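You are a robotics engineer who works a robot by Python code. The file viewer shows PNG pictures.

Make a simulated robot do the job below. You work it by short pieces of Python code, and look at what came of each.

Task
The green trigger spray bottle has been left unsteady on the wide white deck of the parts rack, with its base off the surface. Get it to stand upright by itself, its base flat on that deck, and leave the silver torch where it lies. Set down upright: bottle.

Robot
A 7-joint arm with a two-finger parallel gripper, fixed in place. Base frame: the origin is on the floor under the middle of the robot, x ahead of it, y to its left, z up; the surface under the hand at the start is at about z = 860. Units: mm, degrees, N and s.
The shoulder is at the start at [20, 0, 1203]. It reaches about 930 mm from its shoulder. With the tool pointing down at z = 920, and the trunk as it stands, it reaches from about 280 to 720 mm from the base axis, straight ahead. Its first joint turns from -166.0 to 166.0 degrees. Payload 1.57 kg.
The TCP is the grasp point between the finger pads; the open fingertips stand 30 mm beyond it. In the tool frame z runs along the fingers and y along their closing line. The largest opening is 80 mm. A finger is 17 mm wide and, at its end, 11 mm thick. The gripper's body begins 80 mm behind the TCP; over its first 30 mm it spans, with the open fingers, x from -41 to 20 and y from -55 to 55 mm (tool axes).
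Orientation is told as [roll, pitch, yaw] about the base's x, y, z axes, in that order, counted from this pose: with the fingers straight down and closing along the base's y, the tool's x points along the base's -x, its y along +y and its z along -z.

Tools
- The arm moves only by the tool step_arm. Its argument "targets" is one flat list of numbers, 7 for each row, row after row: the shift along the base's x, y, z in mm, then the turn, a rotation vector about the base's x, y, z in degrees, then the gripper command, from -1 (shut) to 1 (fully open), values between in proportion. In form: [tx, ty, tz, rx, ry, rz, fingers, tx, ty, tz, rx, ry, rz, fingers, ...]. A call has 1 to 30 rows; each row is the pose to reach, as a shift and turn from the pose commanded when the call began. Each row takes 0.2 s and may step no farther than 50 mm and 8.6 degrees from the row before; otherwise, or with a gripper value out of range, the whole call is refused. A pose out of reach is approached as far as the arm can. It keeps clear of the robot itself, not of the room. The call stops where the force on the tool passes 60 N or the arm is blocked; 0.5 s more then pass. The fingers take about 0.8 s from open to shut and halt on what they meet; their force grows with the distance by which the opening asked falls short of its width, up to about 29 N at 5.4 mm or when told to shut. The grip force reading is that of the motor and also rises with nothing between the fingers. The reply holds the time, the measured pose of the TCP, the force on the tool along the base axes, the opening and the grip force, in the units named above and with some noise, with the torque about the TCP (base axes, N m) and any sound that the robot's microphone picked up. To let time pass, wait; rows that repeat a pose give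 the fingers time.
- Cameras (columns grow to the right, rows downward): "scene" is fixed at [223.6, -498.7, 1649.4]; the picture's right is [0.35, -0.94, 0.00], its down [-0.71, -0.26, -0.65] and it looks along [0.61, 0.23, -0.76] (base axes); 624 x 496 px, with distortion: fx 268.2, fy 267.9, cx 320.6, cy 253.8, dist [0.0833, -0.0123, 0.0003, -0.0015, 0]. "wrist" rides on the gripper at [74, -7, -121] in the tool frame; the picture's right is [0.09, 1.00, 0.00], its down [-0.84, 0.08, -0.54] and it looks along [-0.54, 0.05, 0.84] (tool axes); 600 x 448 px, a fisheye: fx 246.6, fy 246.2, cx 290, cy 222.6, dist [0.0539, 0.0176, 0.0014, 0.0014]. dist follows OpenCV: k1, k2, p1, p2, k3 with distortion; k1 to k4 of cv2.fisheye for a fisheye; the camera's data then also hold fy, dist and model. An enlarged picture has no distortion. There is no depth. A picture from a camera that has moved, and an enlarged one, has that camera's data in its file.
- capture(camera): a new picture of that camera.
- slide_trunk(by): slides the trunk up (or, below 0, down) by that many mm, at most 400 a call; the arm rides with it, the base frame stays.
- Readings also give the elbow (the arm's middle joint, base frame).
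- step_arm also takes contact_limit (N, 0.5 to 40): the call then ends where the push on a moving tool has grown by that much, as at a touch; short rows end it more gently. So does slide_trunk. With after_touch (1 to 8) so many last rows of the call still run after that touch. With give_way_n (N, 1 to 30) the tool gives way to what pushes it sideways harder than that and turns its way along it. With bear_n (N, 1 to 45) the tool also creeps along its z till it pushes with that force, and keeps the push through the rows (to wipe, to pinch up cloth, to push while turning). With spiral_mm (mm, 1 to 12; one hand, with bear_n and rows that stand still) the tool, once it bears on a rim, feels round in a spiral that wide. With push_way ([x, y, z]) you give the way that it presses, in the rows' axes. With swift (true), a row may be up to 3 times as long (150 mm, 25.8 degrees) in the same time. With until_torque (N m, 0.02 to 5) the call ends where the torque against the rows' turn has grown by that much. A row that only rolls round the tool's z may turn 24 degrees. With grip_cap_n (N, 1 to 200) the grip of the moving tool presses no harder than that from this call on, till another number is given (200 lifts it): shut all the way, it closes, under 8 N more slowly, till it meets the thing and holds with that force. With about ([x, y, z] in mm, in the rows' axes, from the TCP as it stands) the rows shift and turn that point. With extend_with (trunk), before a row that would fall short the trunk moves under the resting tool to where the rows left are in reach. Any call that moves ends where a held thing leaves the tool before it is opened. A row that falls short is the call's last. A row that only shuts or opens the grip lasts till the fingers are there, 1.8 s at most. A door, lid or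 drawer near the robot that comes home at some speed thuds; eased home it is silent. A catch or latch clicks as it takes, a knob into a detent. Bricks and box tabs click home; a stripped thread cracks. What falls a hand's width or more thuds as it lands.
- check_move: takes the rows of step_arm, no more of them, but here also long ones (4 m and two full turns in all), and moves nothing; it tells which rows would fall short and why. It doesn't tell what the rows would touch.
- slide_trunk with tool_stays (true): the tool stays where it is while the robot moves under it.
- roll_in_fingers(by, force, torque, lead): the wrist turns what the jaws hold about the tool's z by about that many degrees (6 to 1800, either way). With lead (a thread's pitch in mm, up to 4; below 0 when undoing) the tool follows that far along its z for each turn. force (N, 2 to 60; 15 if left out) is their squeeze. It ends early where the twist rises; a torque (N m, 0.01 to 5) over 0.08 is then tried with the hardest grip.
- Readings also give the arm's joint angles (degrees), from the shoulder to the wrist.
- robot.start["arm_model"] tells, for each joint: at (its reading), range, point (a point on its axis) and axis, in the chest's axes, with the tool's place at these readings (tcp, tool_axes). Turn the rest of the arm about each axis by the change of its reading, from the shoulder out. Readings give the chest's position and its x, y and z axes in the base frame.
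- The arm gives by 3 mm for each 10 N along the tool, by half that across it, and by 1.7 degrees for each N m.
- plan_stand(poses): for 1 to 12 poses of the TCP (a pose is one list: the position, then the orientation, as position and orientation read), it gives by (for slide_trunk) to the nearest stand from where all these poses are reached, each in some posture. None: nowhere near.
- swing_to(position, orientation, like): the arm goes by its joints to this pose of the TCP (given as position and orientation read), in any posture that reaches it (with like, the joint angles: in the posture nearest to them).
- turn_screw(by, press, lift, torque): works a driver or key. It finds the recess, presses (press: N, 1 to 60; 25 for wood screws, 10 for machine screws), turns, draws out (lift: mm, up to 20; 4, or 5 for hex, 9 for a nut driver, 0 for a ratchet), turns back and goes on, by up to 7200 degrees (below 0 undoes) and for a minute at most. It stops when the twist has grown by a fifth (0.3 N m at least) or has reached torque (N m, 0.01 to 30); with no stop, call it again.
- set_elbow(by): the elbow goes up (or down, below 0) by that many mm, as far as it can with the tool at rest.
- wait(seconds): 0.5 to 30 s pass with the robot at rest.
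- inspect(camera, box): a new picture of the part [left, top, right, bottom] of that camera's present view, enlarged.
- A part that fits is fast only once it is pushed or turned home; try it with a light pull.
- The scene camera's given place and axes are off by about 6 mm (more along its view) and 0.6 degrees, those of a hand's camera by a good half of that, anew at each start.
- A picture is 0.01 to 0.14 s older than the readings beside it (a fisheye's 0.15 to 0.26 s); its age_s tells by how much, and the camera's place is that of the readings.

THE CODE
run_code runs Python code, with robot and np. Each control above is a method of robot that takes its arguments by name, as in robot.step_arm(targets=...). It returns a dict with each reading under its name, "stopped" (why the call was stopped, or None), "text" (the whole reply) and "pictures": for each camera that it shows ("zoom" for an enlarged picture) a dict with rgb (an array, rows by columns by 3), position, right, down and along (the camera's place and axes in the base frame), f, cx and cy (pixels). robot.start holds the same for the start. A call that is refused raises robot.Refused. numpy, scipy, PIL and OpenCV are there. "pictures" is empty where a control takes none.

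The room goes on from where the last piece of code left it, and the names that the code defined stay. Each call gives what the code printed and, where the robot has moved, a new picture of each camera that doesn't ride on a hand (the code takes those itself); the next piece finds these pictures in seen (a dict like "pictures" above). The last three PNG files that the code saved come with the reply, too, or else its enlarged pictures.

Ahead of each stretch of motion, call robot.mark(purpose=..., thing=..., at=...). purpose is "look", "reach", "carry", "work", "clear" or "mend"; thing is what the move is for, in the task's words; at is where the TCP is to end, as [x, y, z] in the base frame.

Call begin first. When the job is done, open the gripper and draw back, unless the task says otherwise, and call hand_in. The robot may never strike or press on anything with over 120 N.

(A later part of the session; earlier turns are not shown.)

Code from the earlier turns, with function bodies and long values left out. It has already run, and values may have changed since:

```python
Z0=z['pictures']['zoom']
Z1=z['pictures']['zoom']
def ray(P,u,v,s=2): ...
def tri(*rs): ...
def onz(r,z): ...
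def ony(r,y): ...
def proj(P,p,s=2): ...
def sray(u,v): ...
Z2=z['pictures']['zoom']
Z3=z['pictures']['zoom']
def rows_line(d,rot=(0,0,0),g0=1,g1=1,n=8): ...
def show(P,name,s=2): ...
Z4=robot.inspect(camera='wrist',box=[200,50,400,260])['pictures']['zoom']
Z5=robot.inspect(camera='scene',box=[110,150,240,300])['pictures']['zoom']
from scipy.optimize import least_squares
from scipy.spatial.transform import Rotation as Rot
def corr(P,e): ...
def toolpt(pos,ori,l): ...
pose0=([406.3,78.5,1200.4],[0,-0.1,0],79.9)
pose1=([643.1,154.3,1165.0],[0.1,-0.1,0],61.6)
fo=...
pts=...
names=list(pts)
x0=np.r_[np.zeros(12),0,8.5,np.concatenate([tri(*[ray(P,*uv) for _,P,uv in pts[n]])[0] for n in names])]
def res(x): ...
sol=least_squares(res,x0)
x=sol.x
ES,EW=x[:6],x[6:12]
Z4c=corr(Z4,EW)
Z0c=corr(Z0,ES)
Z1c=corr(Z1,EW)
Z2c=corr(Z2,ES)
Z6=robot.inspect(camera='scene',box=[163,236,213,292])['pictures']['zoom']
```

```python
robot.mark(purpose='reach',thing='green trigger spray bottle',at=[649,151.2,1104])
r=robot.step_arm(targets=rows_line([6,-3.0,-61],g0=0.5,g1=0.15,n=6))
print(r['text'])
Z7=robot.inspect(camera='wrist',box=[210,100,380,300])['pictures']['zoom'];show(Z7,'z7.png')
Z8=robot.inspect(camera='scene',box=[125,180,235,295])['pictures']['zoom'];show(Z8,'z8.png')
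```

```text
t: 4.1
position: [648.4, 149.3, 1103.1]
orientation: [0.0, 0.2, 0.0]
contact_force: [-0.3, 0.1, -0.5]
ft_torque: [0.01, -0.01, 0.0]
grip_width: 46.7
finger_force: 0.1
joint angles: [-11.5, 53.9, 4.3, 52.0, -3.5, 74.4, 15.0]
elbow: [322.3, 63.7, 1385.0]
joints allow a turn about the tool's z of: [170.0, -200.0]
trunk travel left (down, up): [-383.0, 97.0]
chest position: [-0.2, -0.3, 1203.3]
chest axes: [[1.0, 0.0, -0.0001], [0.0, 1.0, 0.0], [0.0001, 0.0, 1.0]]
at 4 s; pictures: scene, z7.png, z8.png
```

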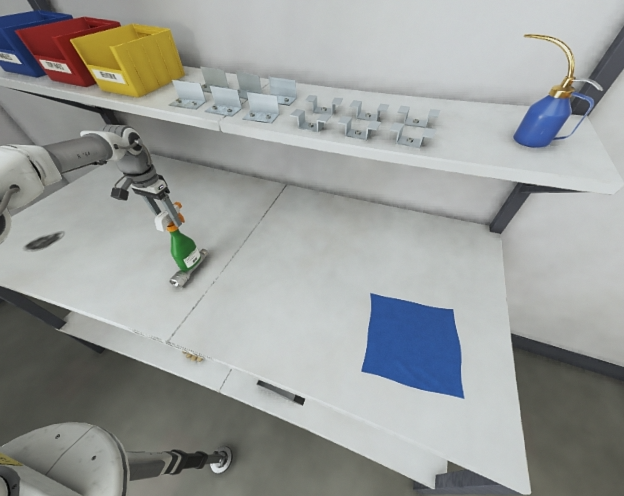

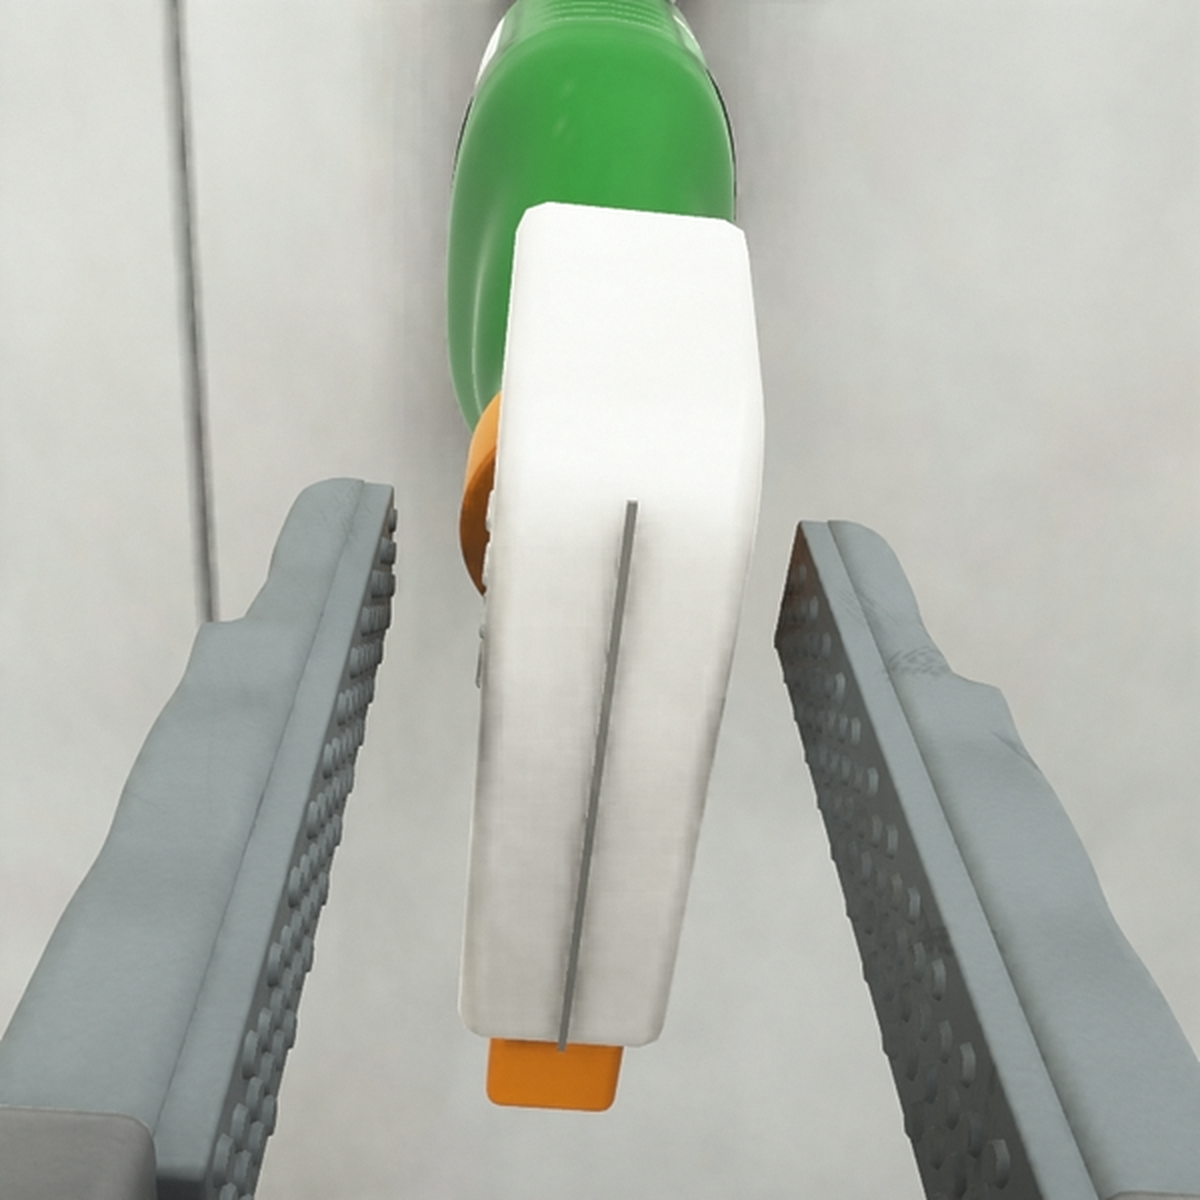

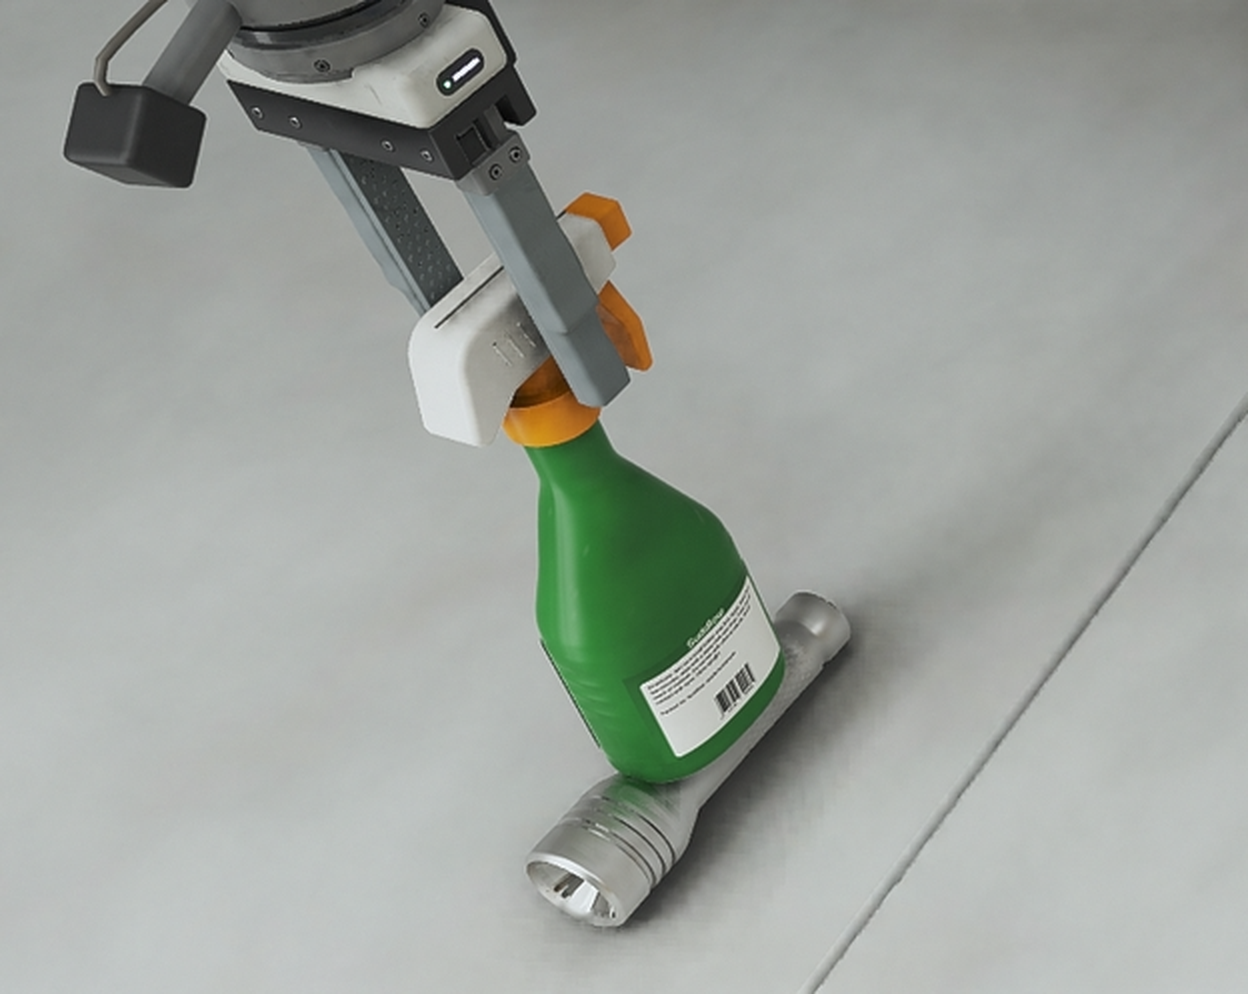

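```python
Z7c=corr(Z7,EW)
print(Z7['position'])
a=onz(ray(Z7c,393,486),1073.1);b=onz(ray(Z7c,799,521),1073.1);print(a,b,(a+b)/2)
print(onz(ray(Z7c,632,501),1114.3),onz(ray(Z7c,562,1050),1113.5))
print(tri(ray(Z7c,632,501),ray(Z2c,394,451)),tri(ray(Z7c,562,1050),ray(Z2c,694,184)))
```

```text
[ 575.7  143.3 1221.9]
[ 640.9  125.4 1073.1] [ 640.6  173.6 1073.1] [ 640.75  149.5  1073.1 ]
[ 623.4  149.6 1114.3] [ 689.6  150.  1113.5]
(array([ 623.5,  149.3, 1115.7]), [0.6, 0.6]) (array([ 690. ,  150.1, 1114. ]), [0.7, 0.7])
at 4 s; pictures: none, as the robot has not moved
```

```python
robot.mark(purpose='reach',thing='green trigger spray bottle',at=[649,150,1104])
r=robot.step_arm(targets=[0,0,0,0,0,0,-1])
print(r['text'])
if 18<r['grip_width']<31 and not r['stopped']:
    robot.mark(purpose='carry',thing='green trigger spray bottle',at=[649,150,1134])
    r=robot.step_arm(targets=rows_line([0,0,30],g0=-1,g1=-1,n=5))
    print(r['text'])
Z9=robot.inspect(camera='wrist',box=[200,50,400,280])['pictures']['zoom'];show(Z9,'z9.png')
Z10=robot.inspect(camera='scene',box=[125,180,235,295])['pictures']['zoom'];show(Z10,'z10.png')
```

```text
t: 4.9
position: [649.0, 150.4, 1103.4]
orientation: [0.0, 0.1, 0.0]
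contact_force: [0.0, 0.3, 2.5]
mean force: [0.34, -0.29, 1.01]
ft_torque: [0.0, 0.0, 0.01]
grip_width: 23.6
finger_force: 28.9
joint angles: [-11.6, 53.8, 4.2, 52.0, -3.5, 74.4, 15.0]
elbow: [322.3, 63.7, 1385.0]
joints allow a turn about the tool's z of: [170.0, -200.0]
trunk travel left (down, up): [-383.0, 97.0]
chest position: [-0.4, -0.3, 1203.3]
chest axes: [[1.0, 0.0, 0.0001], [0.0, 1.0, 0.0], [-0.0001, 0.0, 1.0]]
t: 6.4
position: [649.6, 149.7, 1133.8]
orientation: [0.0, 0.1, 0.0]
contact_force: [0.0, -0.1, -5.1]
ft_torque: [0.02, -0.07, 0.03]
grip_width: 23.7
finger_force: 28.8
joint angles: [-11.6, 52.8, 4.3, 48.8, -3.4, 78.6, 14.9]
elbow: [316.9, 64.2, 1392.8]
joints allow a turn about the tool's z of: [170.0, -200.0]
trunk travel left (down, up): [-383.0, 97.0]
chest position: [-0.0, -0.2, 1203.3]
chest axes: [[1.0, 0.0, -0.0003], [0.0, 1.0, -0.0001], [0.0003, 0.0001, 1.0]]
at 6 s; pictures: scene, z9.png, z10.png
```

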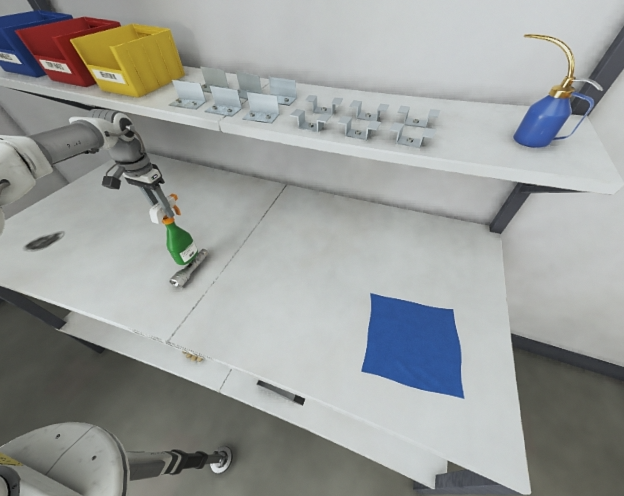

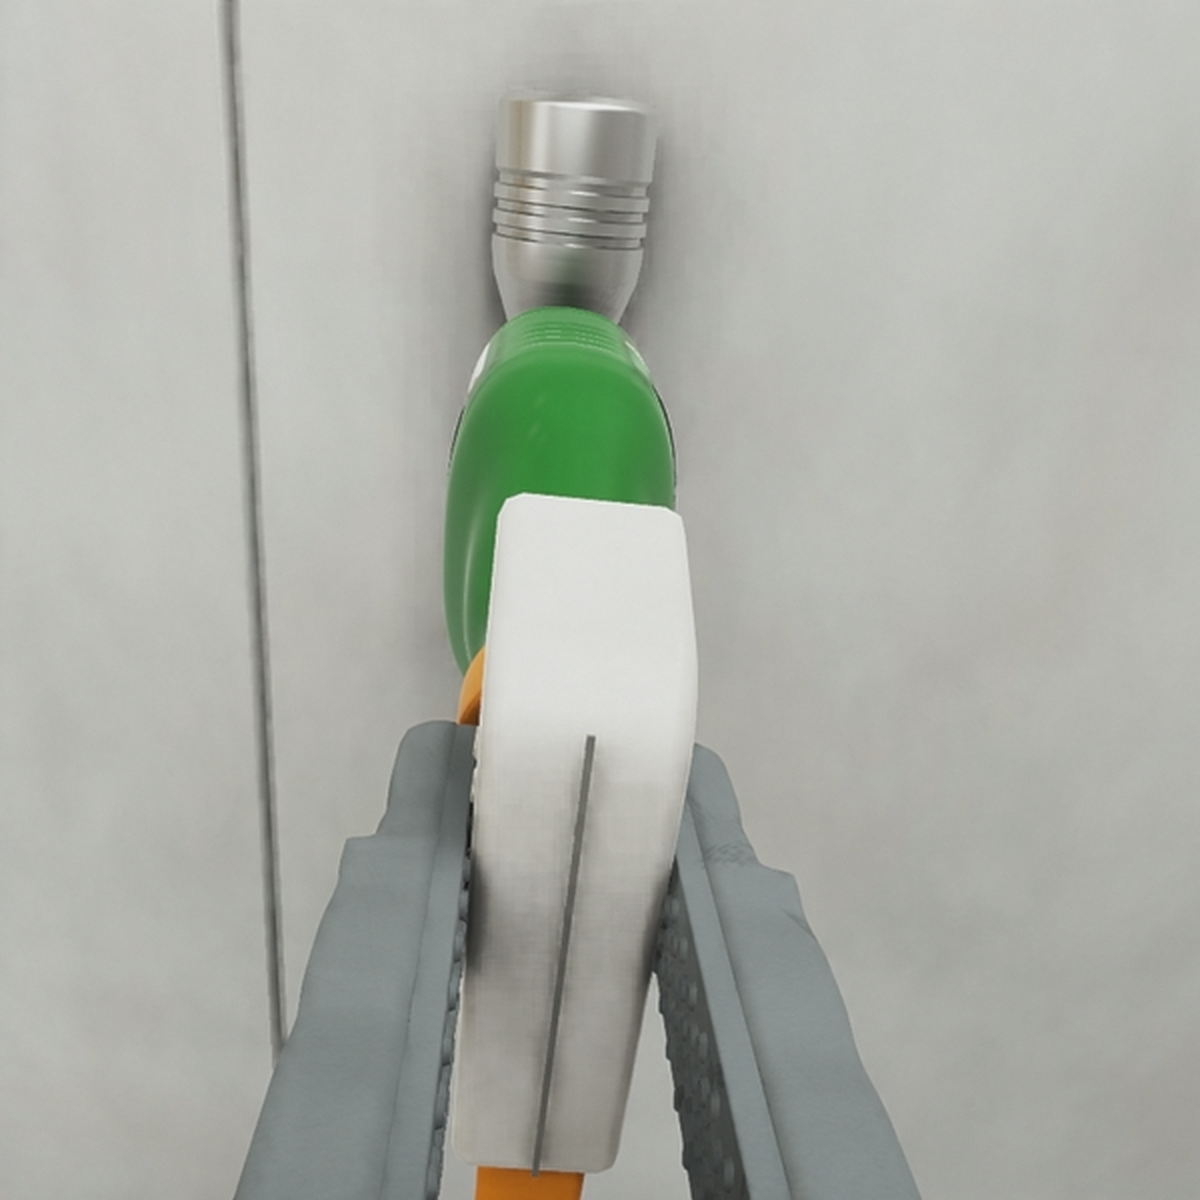

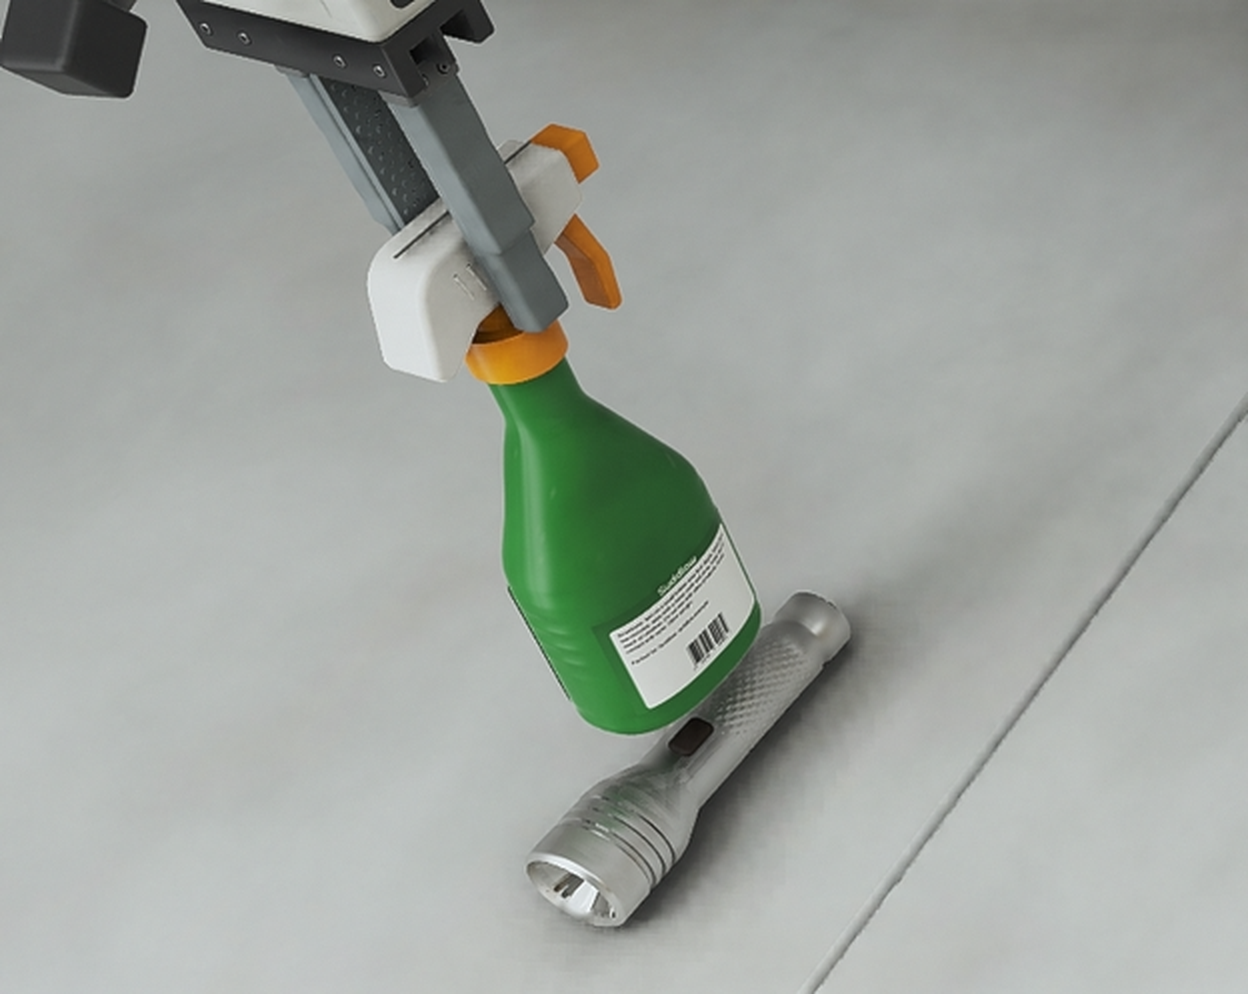

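```python
robot.mark(purpose='carry',thing='green trigger spray bottle',at=[625,265,1068])
n=12;T=[]
ss=lambda t:0.5-0.5*np.cos(np.pi*np.clip(t,0,1))
for i in range(1,n+1):
    a=ss(i/9);b=ss((i-5)/7)
    T+=[-25*a,115*a,-50*b,0,-4.2*a,0,-1]
T=[float(t) for t in T]
c=robot.check_move(targets=T);print(c['text'])
if 'every row' in c['text']:
    r=robot.step_arm(targets=T);print(r['text'])
Z11=robot.inspect(camera='wrist',box=[200,50,400,280])['pictures']['zoom'];show(Z11,'z11.png')
Z12=robot.inspect(camera='scene',box=[110,185,220,295])['pictures']['zoom'];show(Z12,'z12.png')
```

```text
every row is in reach
t: 9.2
position: [623.4, 265.5, 1083.3]
orientation: [-0.3, -4.1, 0.0]
contact_force: [-0.5, 0.4, -5.6]
ft_torque: [0.03, 0.01, 0.01]
grip_width: 23.7
finger_force: 28.6
joint angles: [-22.9, 54.2, 3.3, 54.8, -5.0, 67.5, 26.5]
elbow: [307.8, 122.7, 1387.0]
joints allow a turn about the tool's z of: [160.0, -220.0]
trunk travel left (down, up): [-383.0, 97.0]
chest position: [-0.0, -0.2, 1203.3]
chest axes: [[1.0, 0.0, -0.0004], [0.0, 1.0, -0.0001], [0.0004, 0.0001, 1.0]]
at 9 s; pictures: scene, z11.png, z12.png
```

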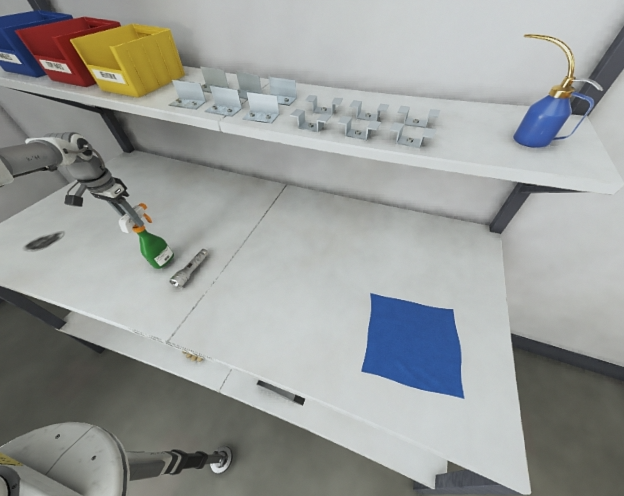

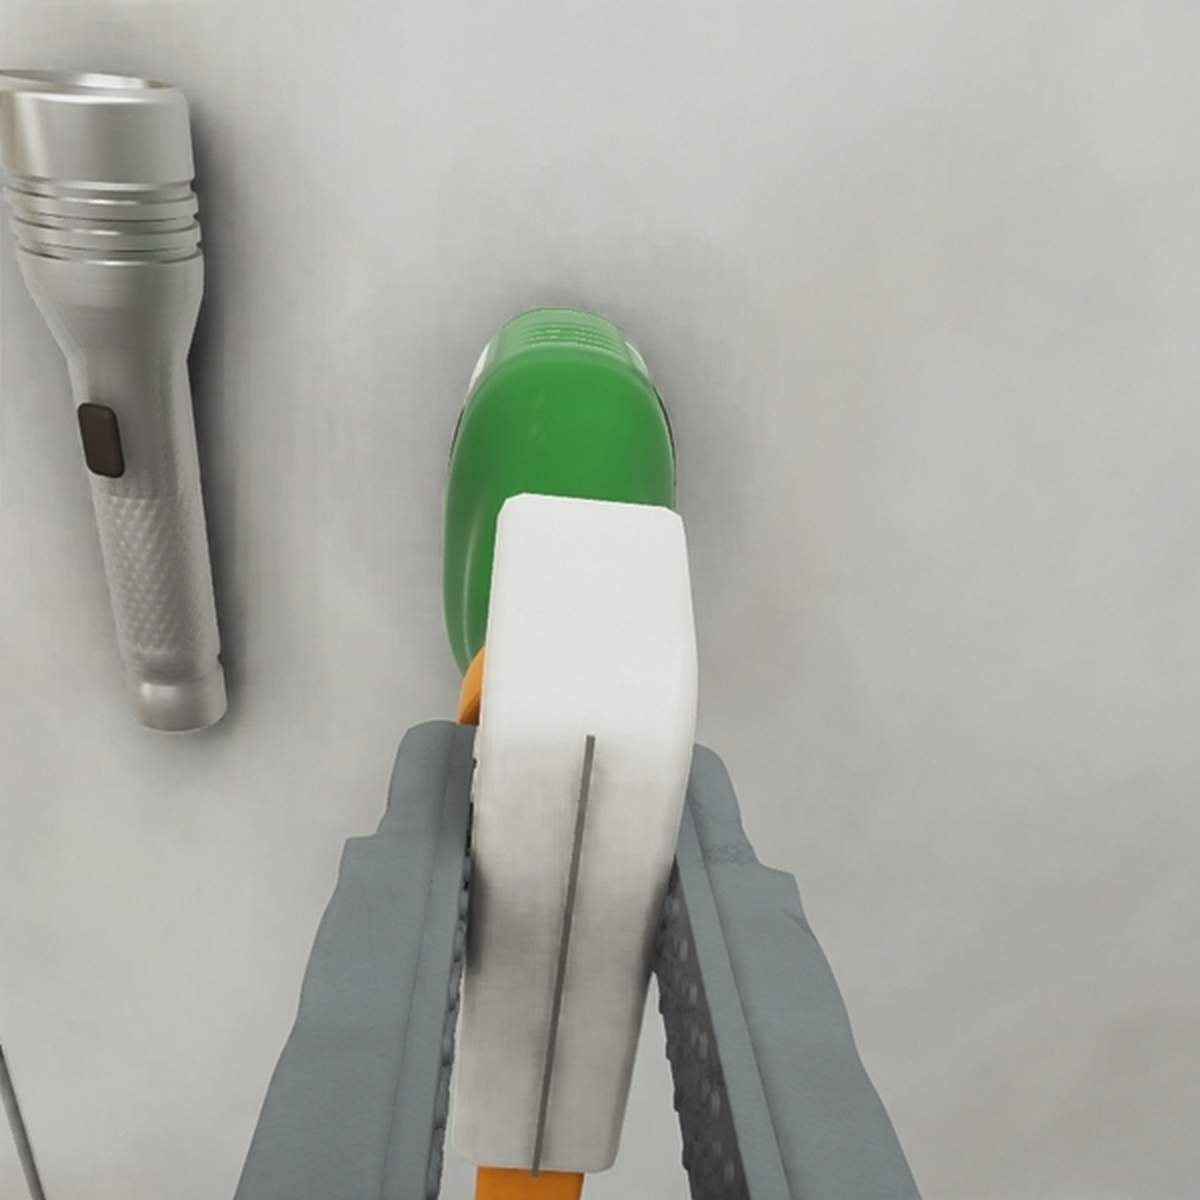

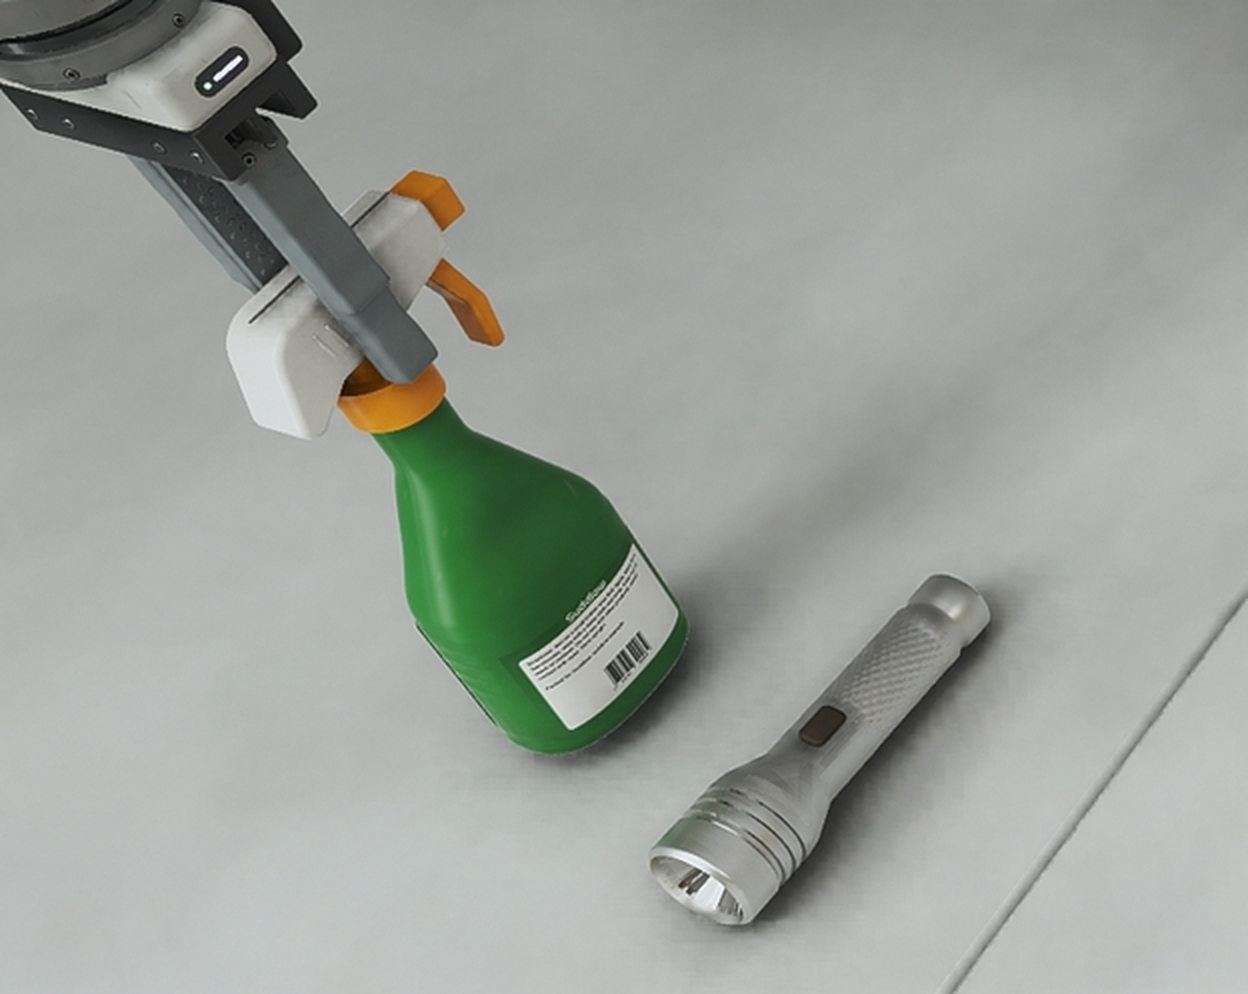

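```python
Z12c=corr(Z12,ES)
for n,a in [('TL',(518,664)),('BL',(571,731)),('TR',(634,543)),('BR',(678,614))]:
    print(n,ony(ray(Z12c,*a),244.5))
robot.mark(purpose='carry',thing='green trigger spray bottle',at=[624,265,1068])
T=[]
for dz in [3,6,9,11,12.5,14,15.5,17,18.5,20,21.5,23,24.5,26]: T+=[0,0,-dz,0,0,0,-1]
r=robot.step_arm(targets=T,contact_limit=4);print(r['text'])
Z13=robot.inspect(camera='wrist',box=[200,50,400,280])['pictures']['zoom'];show(Z13,'z13.png')
Z14=robot.inspect(camera='scene',box=[110,185,220,295])['pictures']['zoom'];show(Z14,'z14.png')
```

```text
TL [591.4 244.5 926.7]
BL [592.7 244.5 883.3]
TR [657.2 244.5 927.5]
BR [656.8 244.5 884.5]
t: 11.1
position: [623.8, 265.1, 1073.7]
orientation: [-0.2, -3.9, 0.0]
contact_force: [-0.1, -0.5, -4.8]
ft_torque: [0.1, 0.02, -0.01]
grip_width: 23.7
finger_force: 29.0
joint angles: [-22.8, 54.9, 3.3, 55.4, -4.9, 66.2, 26.5]
elbow: [309.3, 125.6, 1380.8]
joints allow a turn about the tool's z of: [160.0, -220.0]
trunk travel left (down, up): [-383.0, 97.0]
chest position: [-0.0, -0.2, 1203.2]
chest axes: [[1.0, 0.0, -0.0003], [0.0, 1.0, -0.0001], [0.0003, 0.0001, 1.0]]
stopped in row 7: the force on the tool changed by as much as was asked; the commanded pose now lies on the row's line, as far along as the tool got
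at 11 s; pictures: scene, z13.png, z14.png
```

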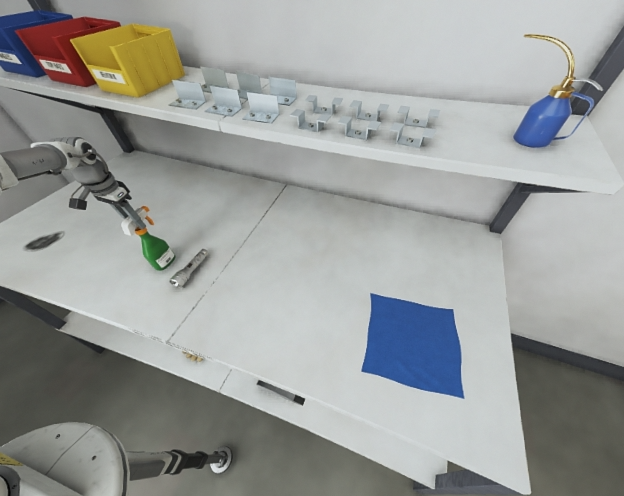

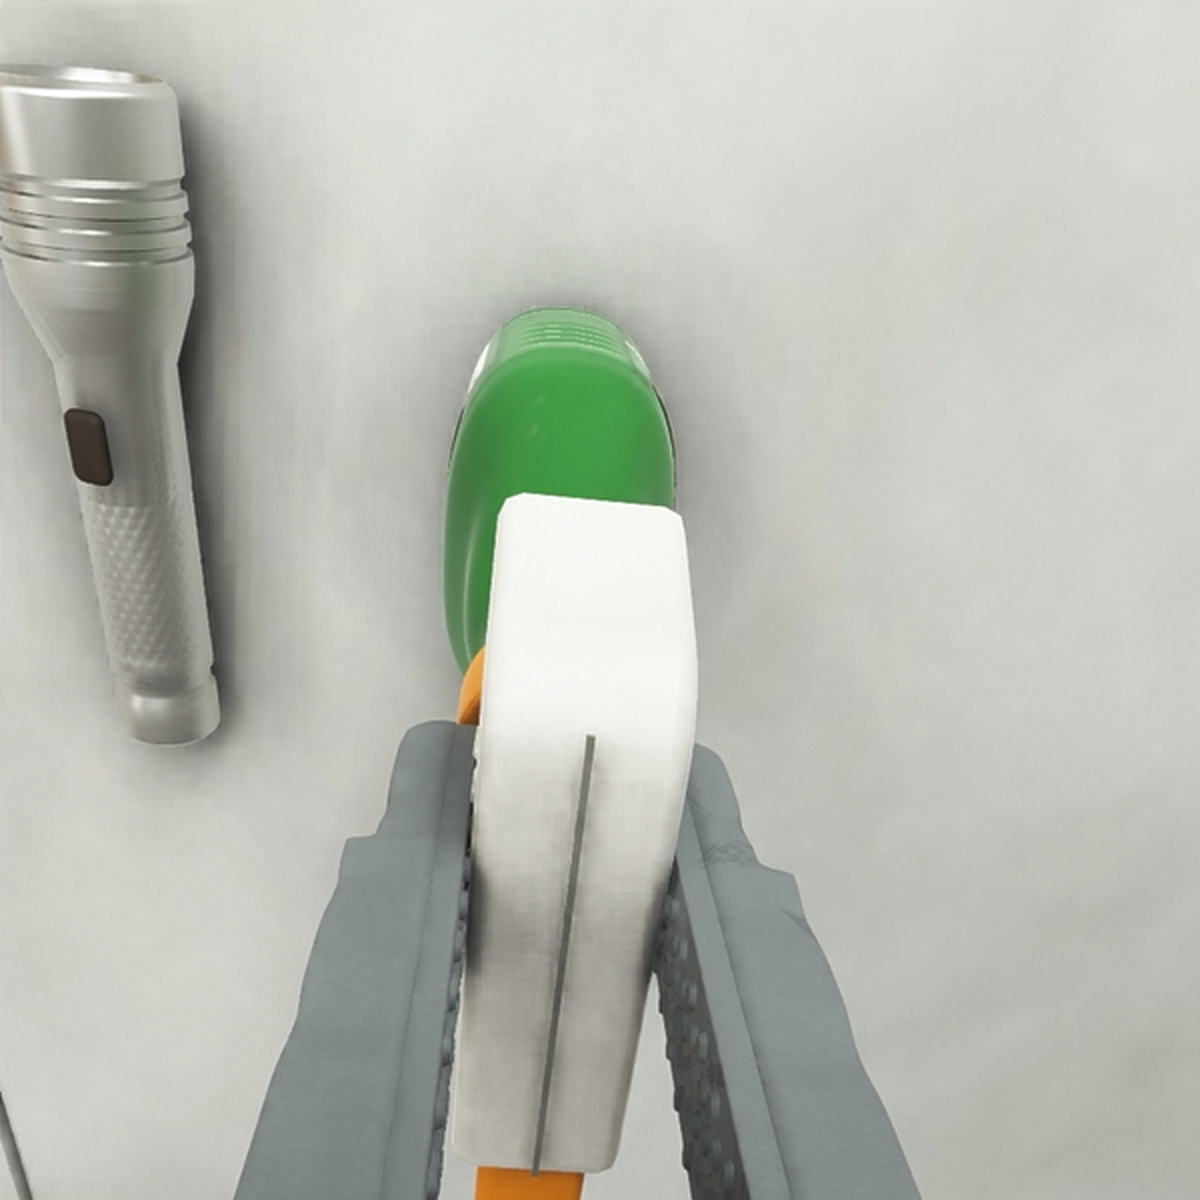

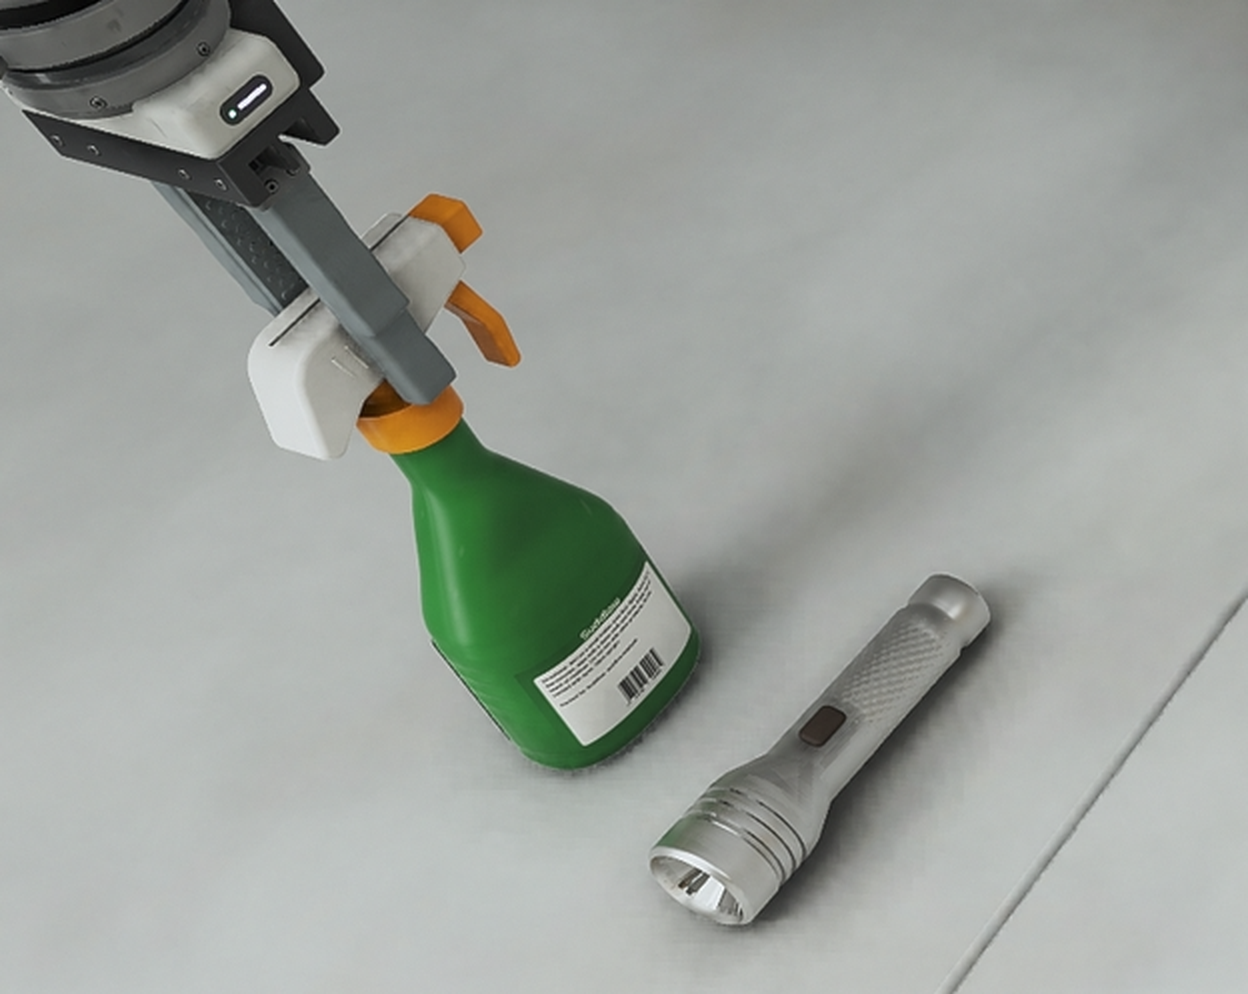

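```python
robot.mark(purpose='carry',thing='green trigger spray bottle',at=[624,265,1072])
r=robot.step_arm(targets=[0,0,-1.5,0,0,0,-1]);print(r['text'])
if r['contact_force'][2]>-2.5:
    robot.mark(purpose='clear',thing='green trigger spray bottle',at=[624,265,1072])
    r=robot.step_arm(targets=[0,0,0,0,0,0,0.5]);print(r['text'])
Z15=robot.inspect(camera='wrist',box=[200,50,400,280])['pictures']['zoom'];show(Z15,'z15.png')
Z16=robot.inspect(camera='scene',box=[110,185,220,295])['pictures']['zoom'];show(Z16,'z16.png')
```

```text
t: 11.4
position: [623.9, 265.1, 1073.6]
orientation: [-0.3, -3.9, 0.0]
contact_force: [0.0, 0.2, -2.2]
ft_torque: [0.02, 0.09, 0.02]
grip_width: 23.7
finger_force: 29.2
joint angles: [-22.8, 54.9, 3.3, 55.3, -4.9, 66.3, 26.5]
elbow: [309.3, 125.6, 1380.8]
joints allow a turn about the tool's z of: [160.0, -220.0]
trunk travel left (down, up): [-383.0, 97.0]
chest position: [-0.1, -0.2, 1203.3]
chest axes: [[1.0, 0.0, -0.0002], [0.0, 1.0, -0.0001], [0.0002, 0.0001, 1.0]]
t: 12.2
position: [623.6, 265.0, 1071.7]
orientation: [-0.2, -4.0, 0.0]
contact_force: [0.6, 0.7, -0.8]
mean force: [-0.08, -0.02, -0.73]
ft_torque: [0.01, 0.0, 0.01]
grip_width: 59.8
finger_force: 0.1
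joint angles: [-22.8, 54.9, 3.3, 55.5, -4.9, 66.0, 26.4]
elbow: [309.3, 125.6, 1380.8]
joints allow a turn about the tool's z of: [160.0, -220.0]
trunk travel left (down, up): [-383.0, 97.0]
chest position: [-0.3, -0.3, 1203.3]
chest axes: [[1.0, 0.0, 0.0], [0.0, 1.0, 0.0], [0.0, 0.0, 1.0]]
at 12 s; pictures: scene, z15.png, z16.png
```

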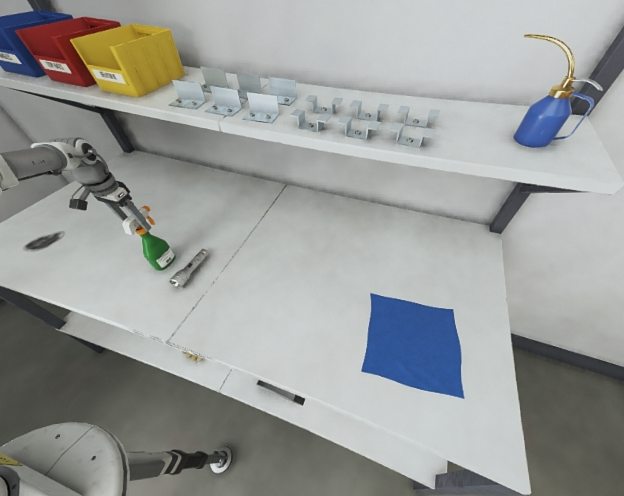

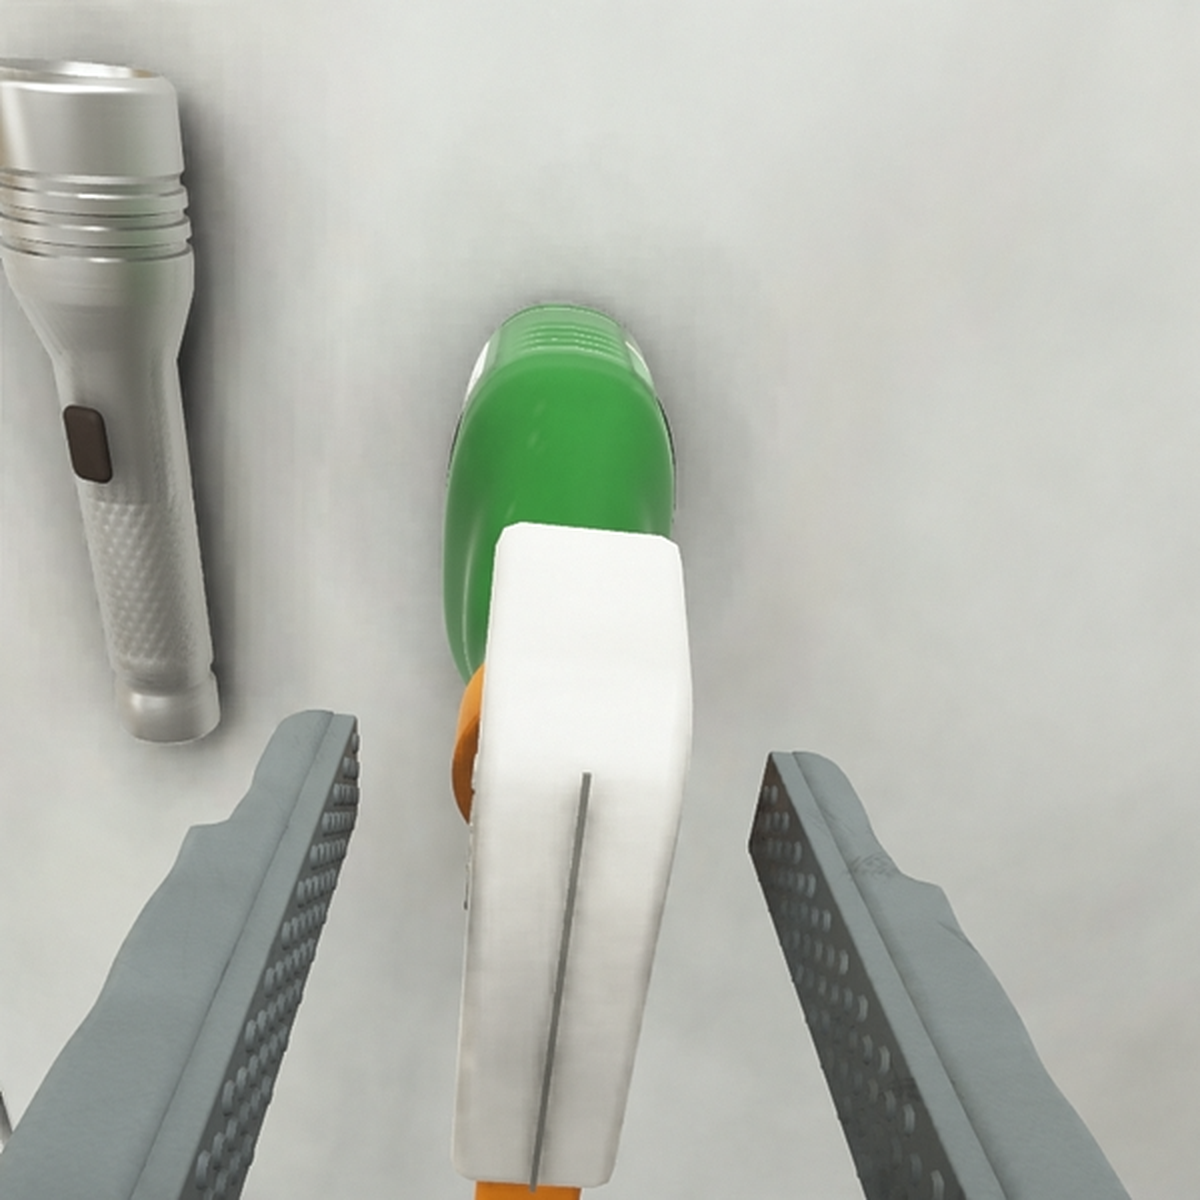

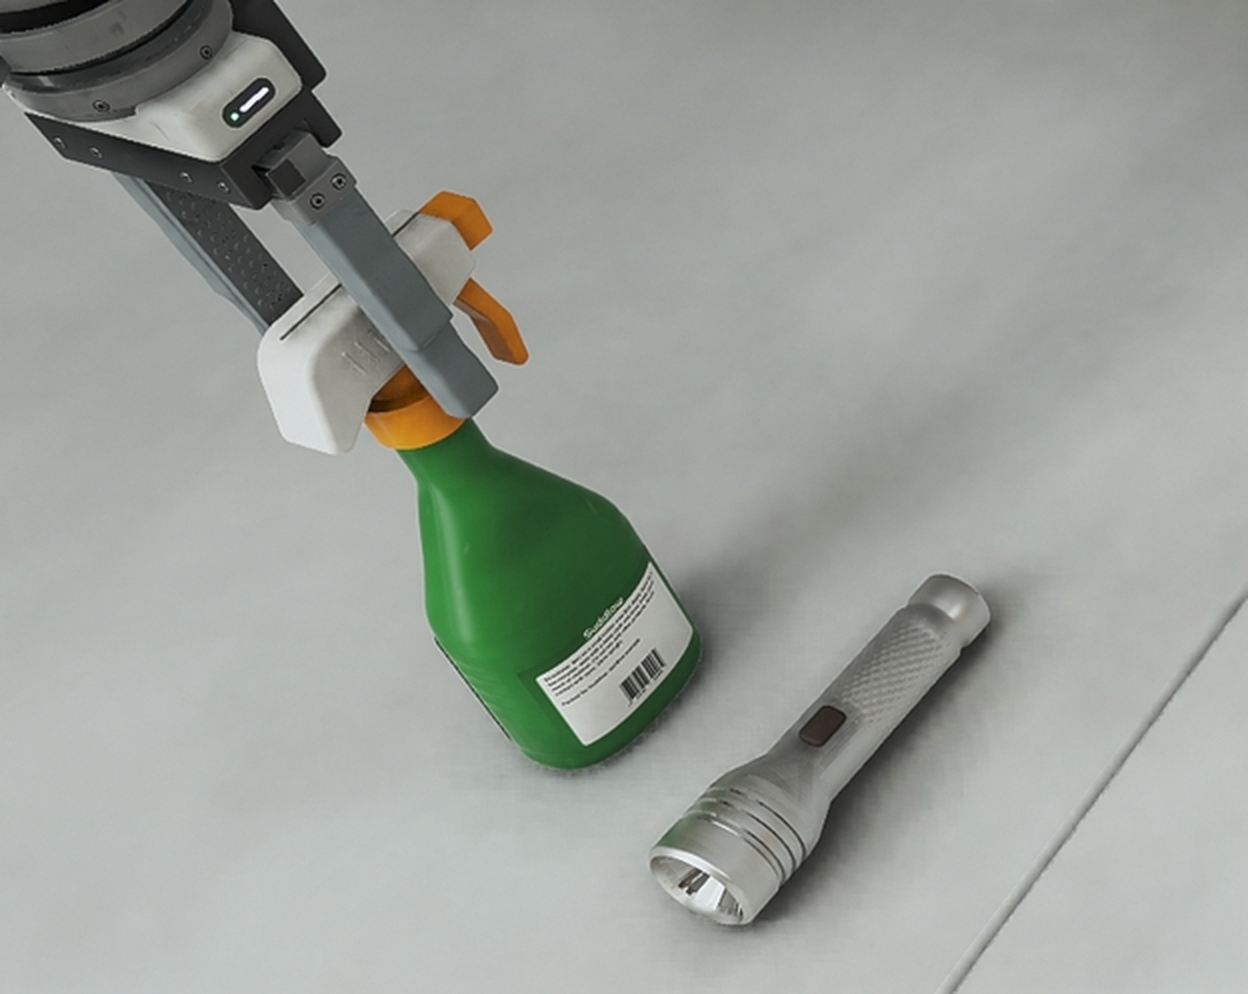

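```python
robot.mark(purpose='clear',thing='green trigger spray bottle',at=[514,265,1202])
T=[]
for i in range(1,10):
    a=ss(i/7);b=ss((i-2)/7)
    T+=[-110*b,0,130*a,0,0,0,min(1,0.5+0.17*i)]
r=robot.step_arm(targets=[float(t) for t in T]);print(r['text'])
Z17=robot.inspect(camera='wrist',box=[170,100,400,320])['pictures']['zoom'];show(Z17,'z17.png')
Z18=robot.inspect(camera='scene',box=[110,185,220,295])['pictures']['zoom'];show(Z18,'z18.png')
Z18c=corr(Z18,ES)
for n,a in [('TL',(536,679)),('BL',(585,746)),('TR',(650,561)),('BR',(693,632))]:
    print(n,ony(ray(Z18c,*a),244.5))
print('torch face at start, projected now',proj(Z18c,[550.72,150.11,877.77]))
```

```text
t: 14.4
position: [514.4, 264.3, 1202.0]
orientation: [-0.2, -4.1, 0.0]
contact_force: [0.4, -0.2, 1.2]
ft_torque: [0.03, 0.03, 0.0]
grip_width: 79.8
finger_force: 0.2
joint angles: [-26.6, 30.5, 3.9, 77.0, -4.4, 69.0, 31.3]
elbow: [208.3, 97.5, 1495.7]
joints allow a turn about the tool's z of: [180.0, -230.0]
trunk travel left (down, up): [-383.0, 97.0]
chest position: [-0.3, -0.3, 1203.3]
chest axes: [[1.0, 0.0, 0.0], [0.0, 1.0, 0.0], [0.0, 0.0, 1.0]]
TL [593.6 244.5 915. ]
BL [593.7 244.5 872.3]
TR [658.8 244.5 915.1]
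BR [658.1 244.5 871.5]
torch face at start, projected now [701.13 888.61]
at 14 s; pictures: scene, z17.png, z18.png
```

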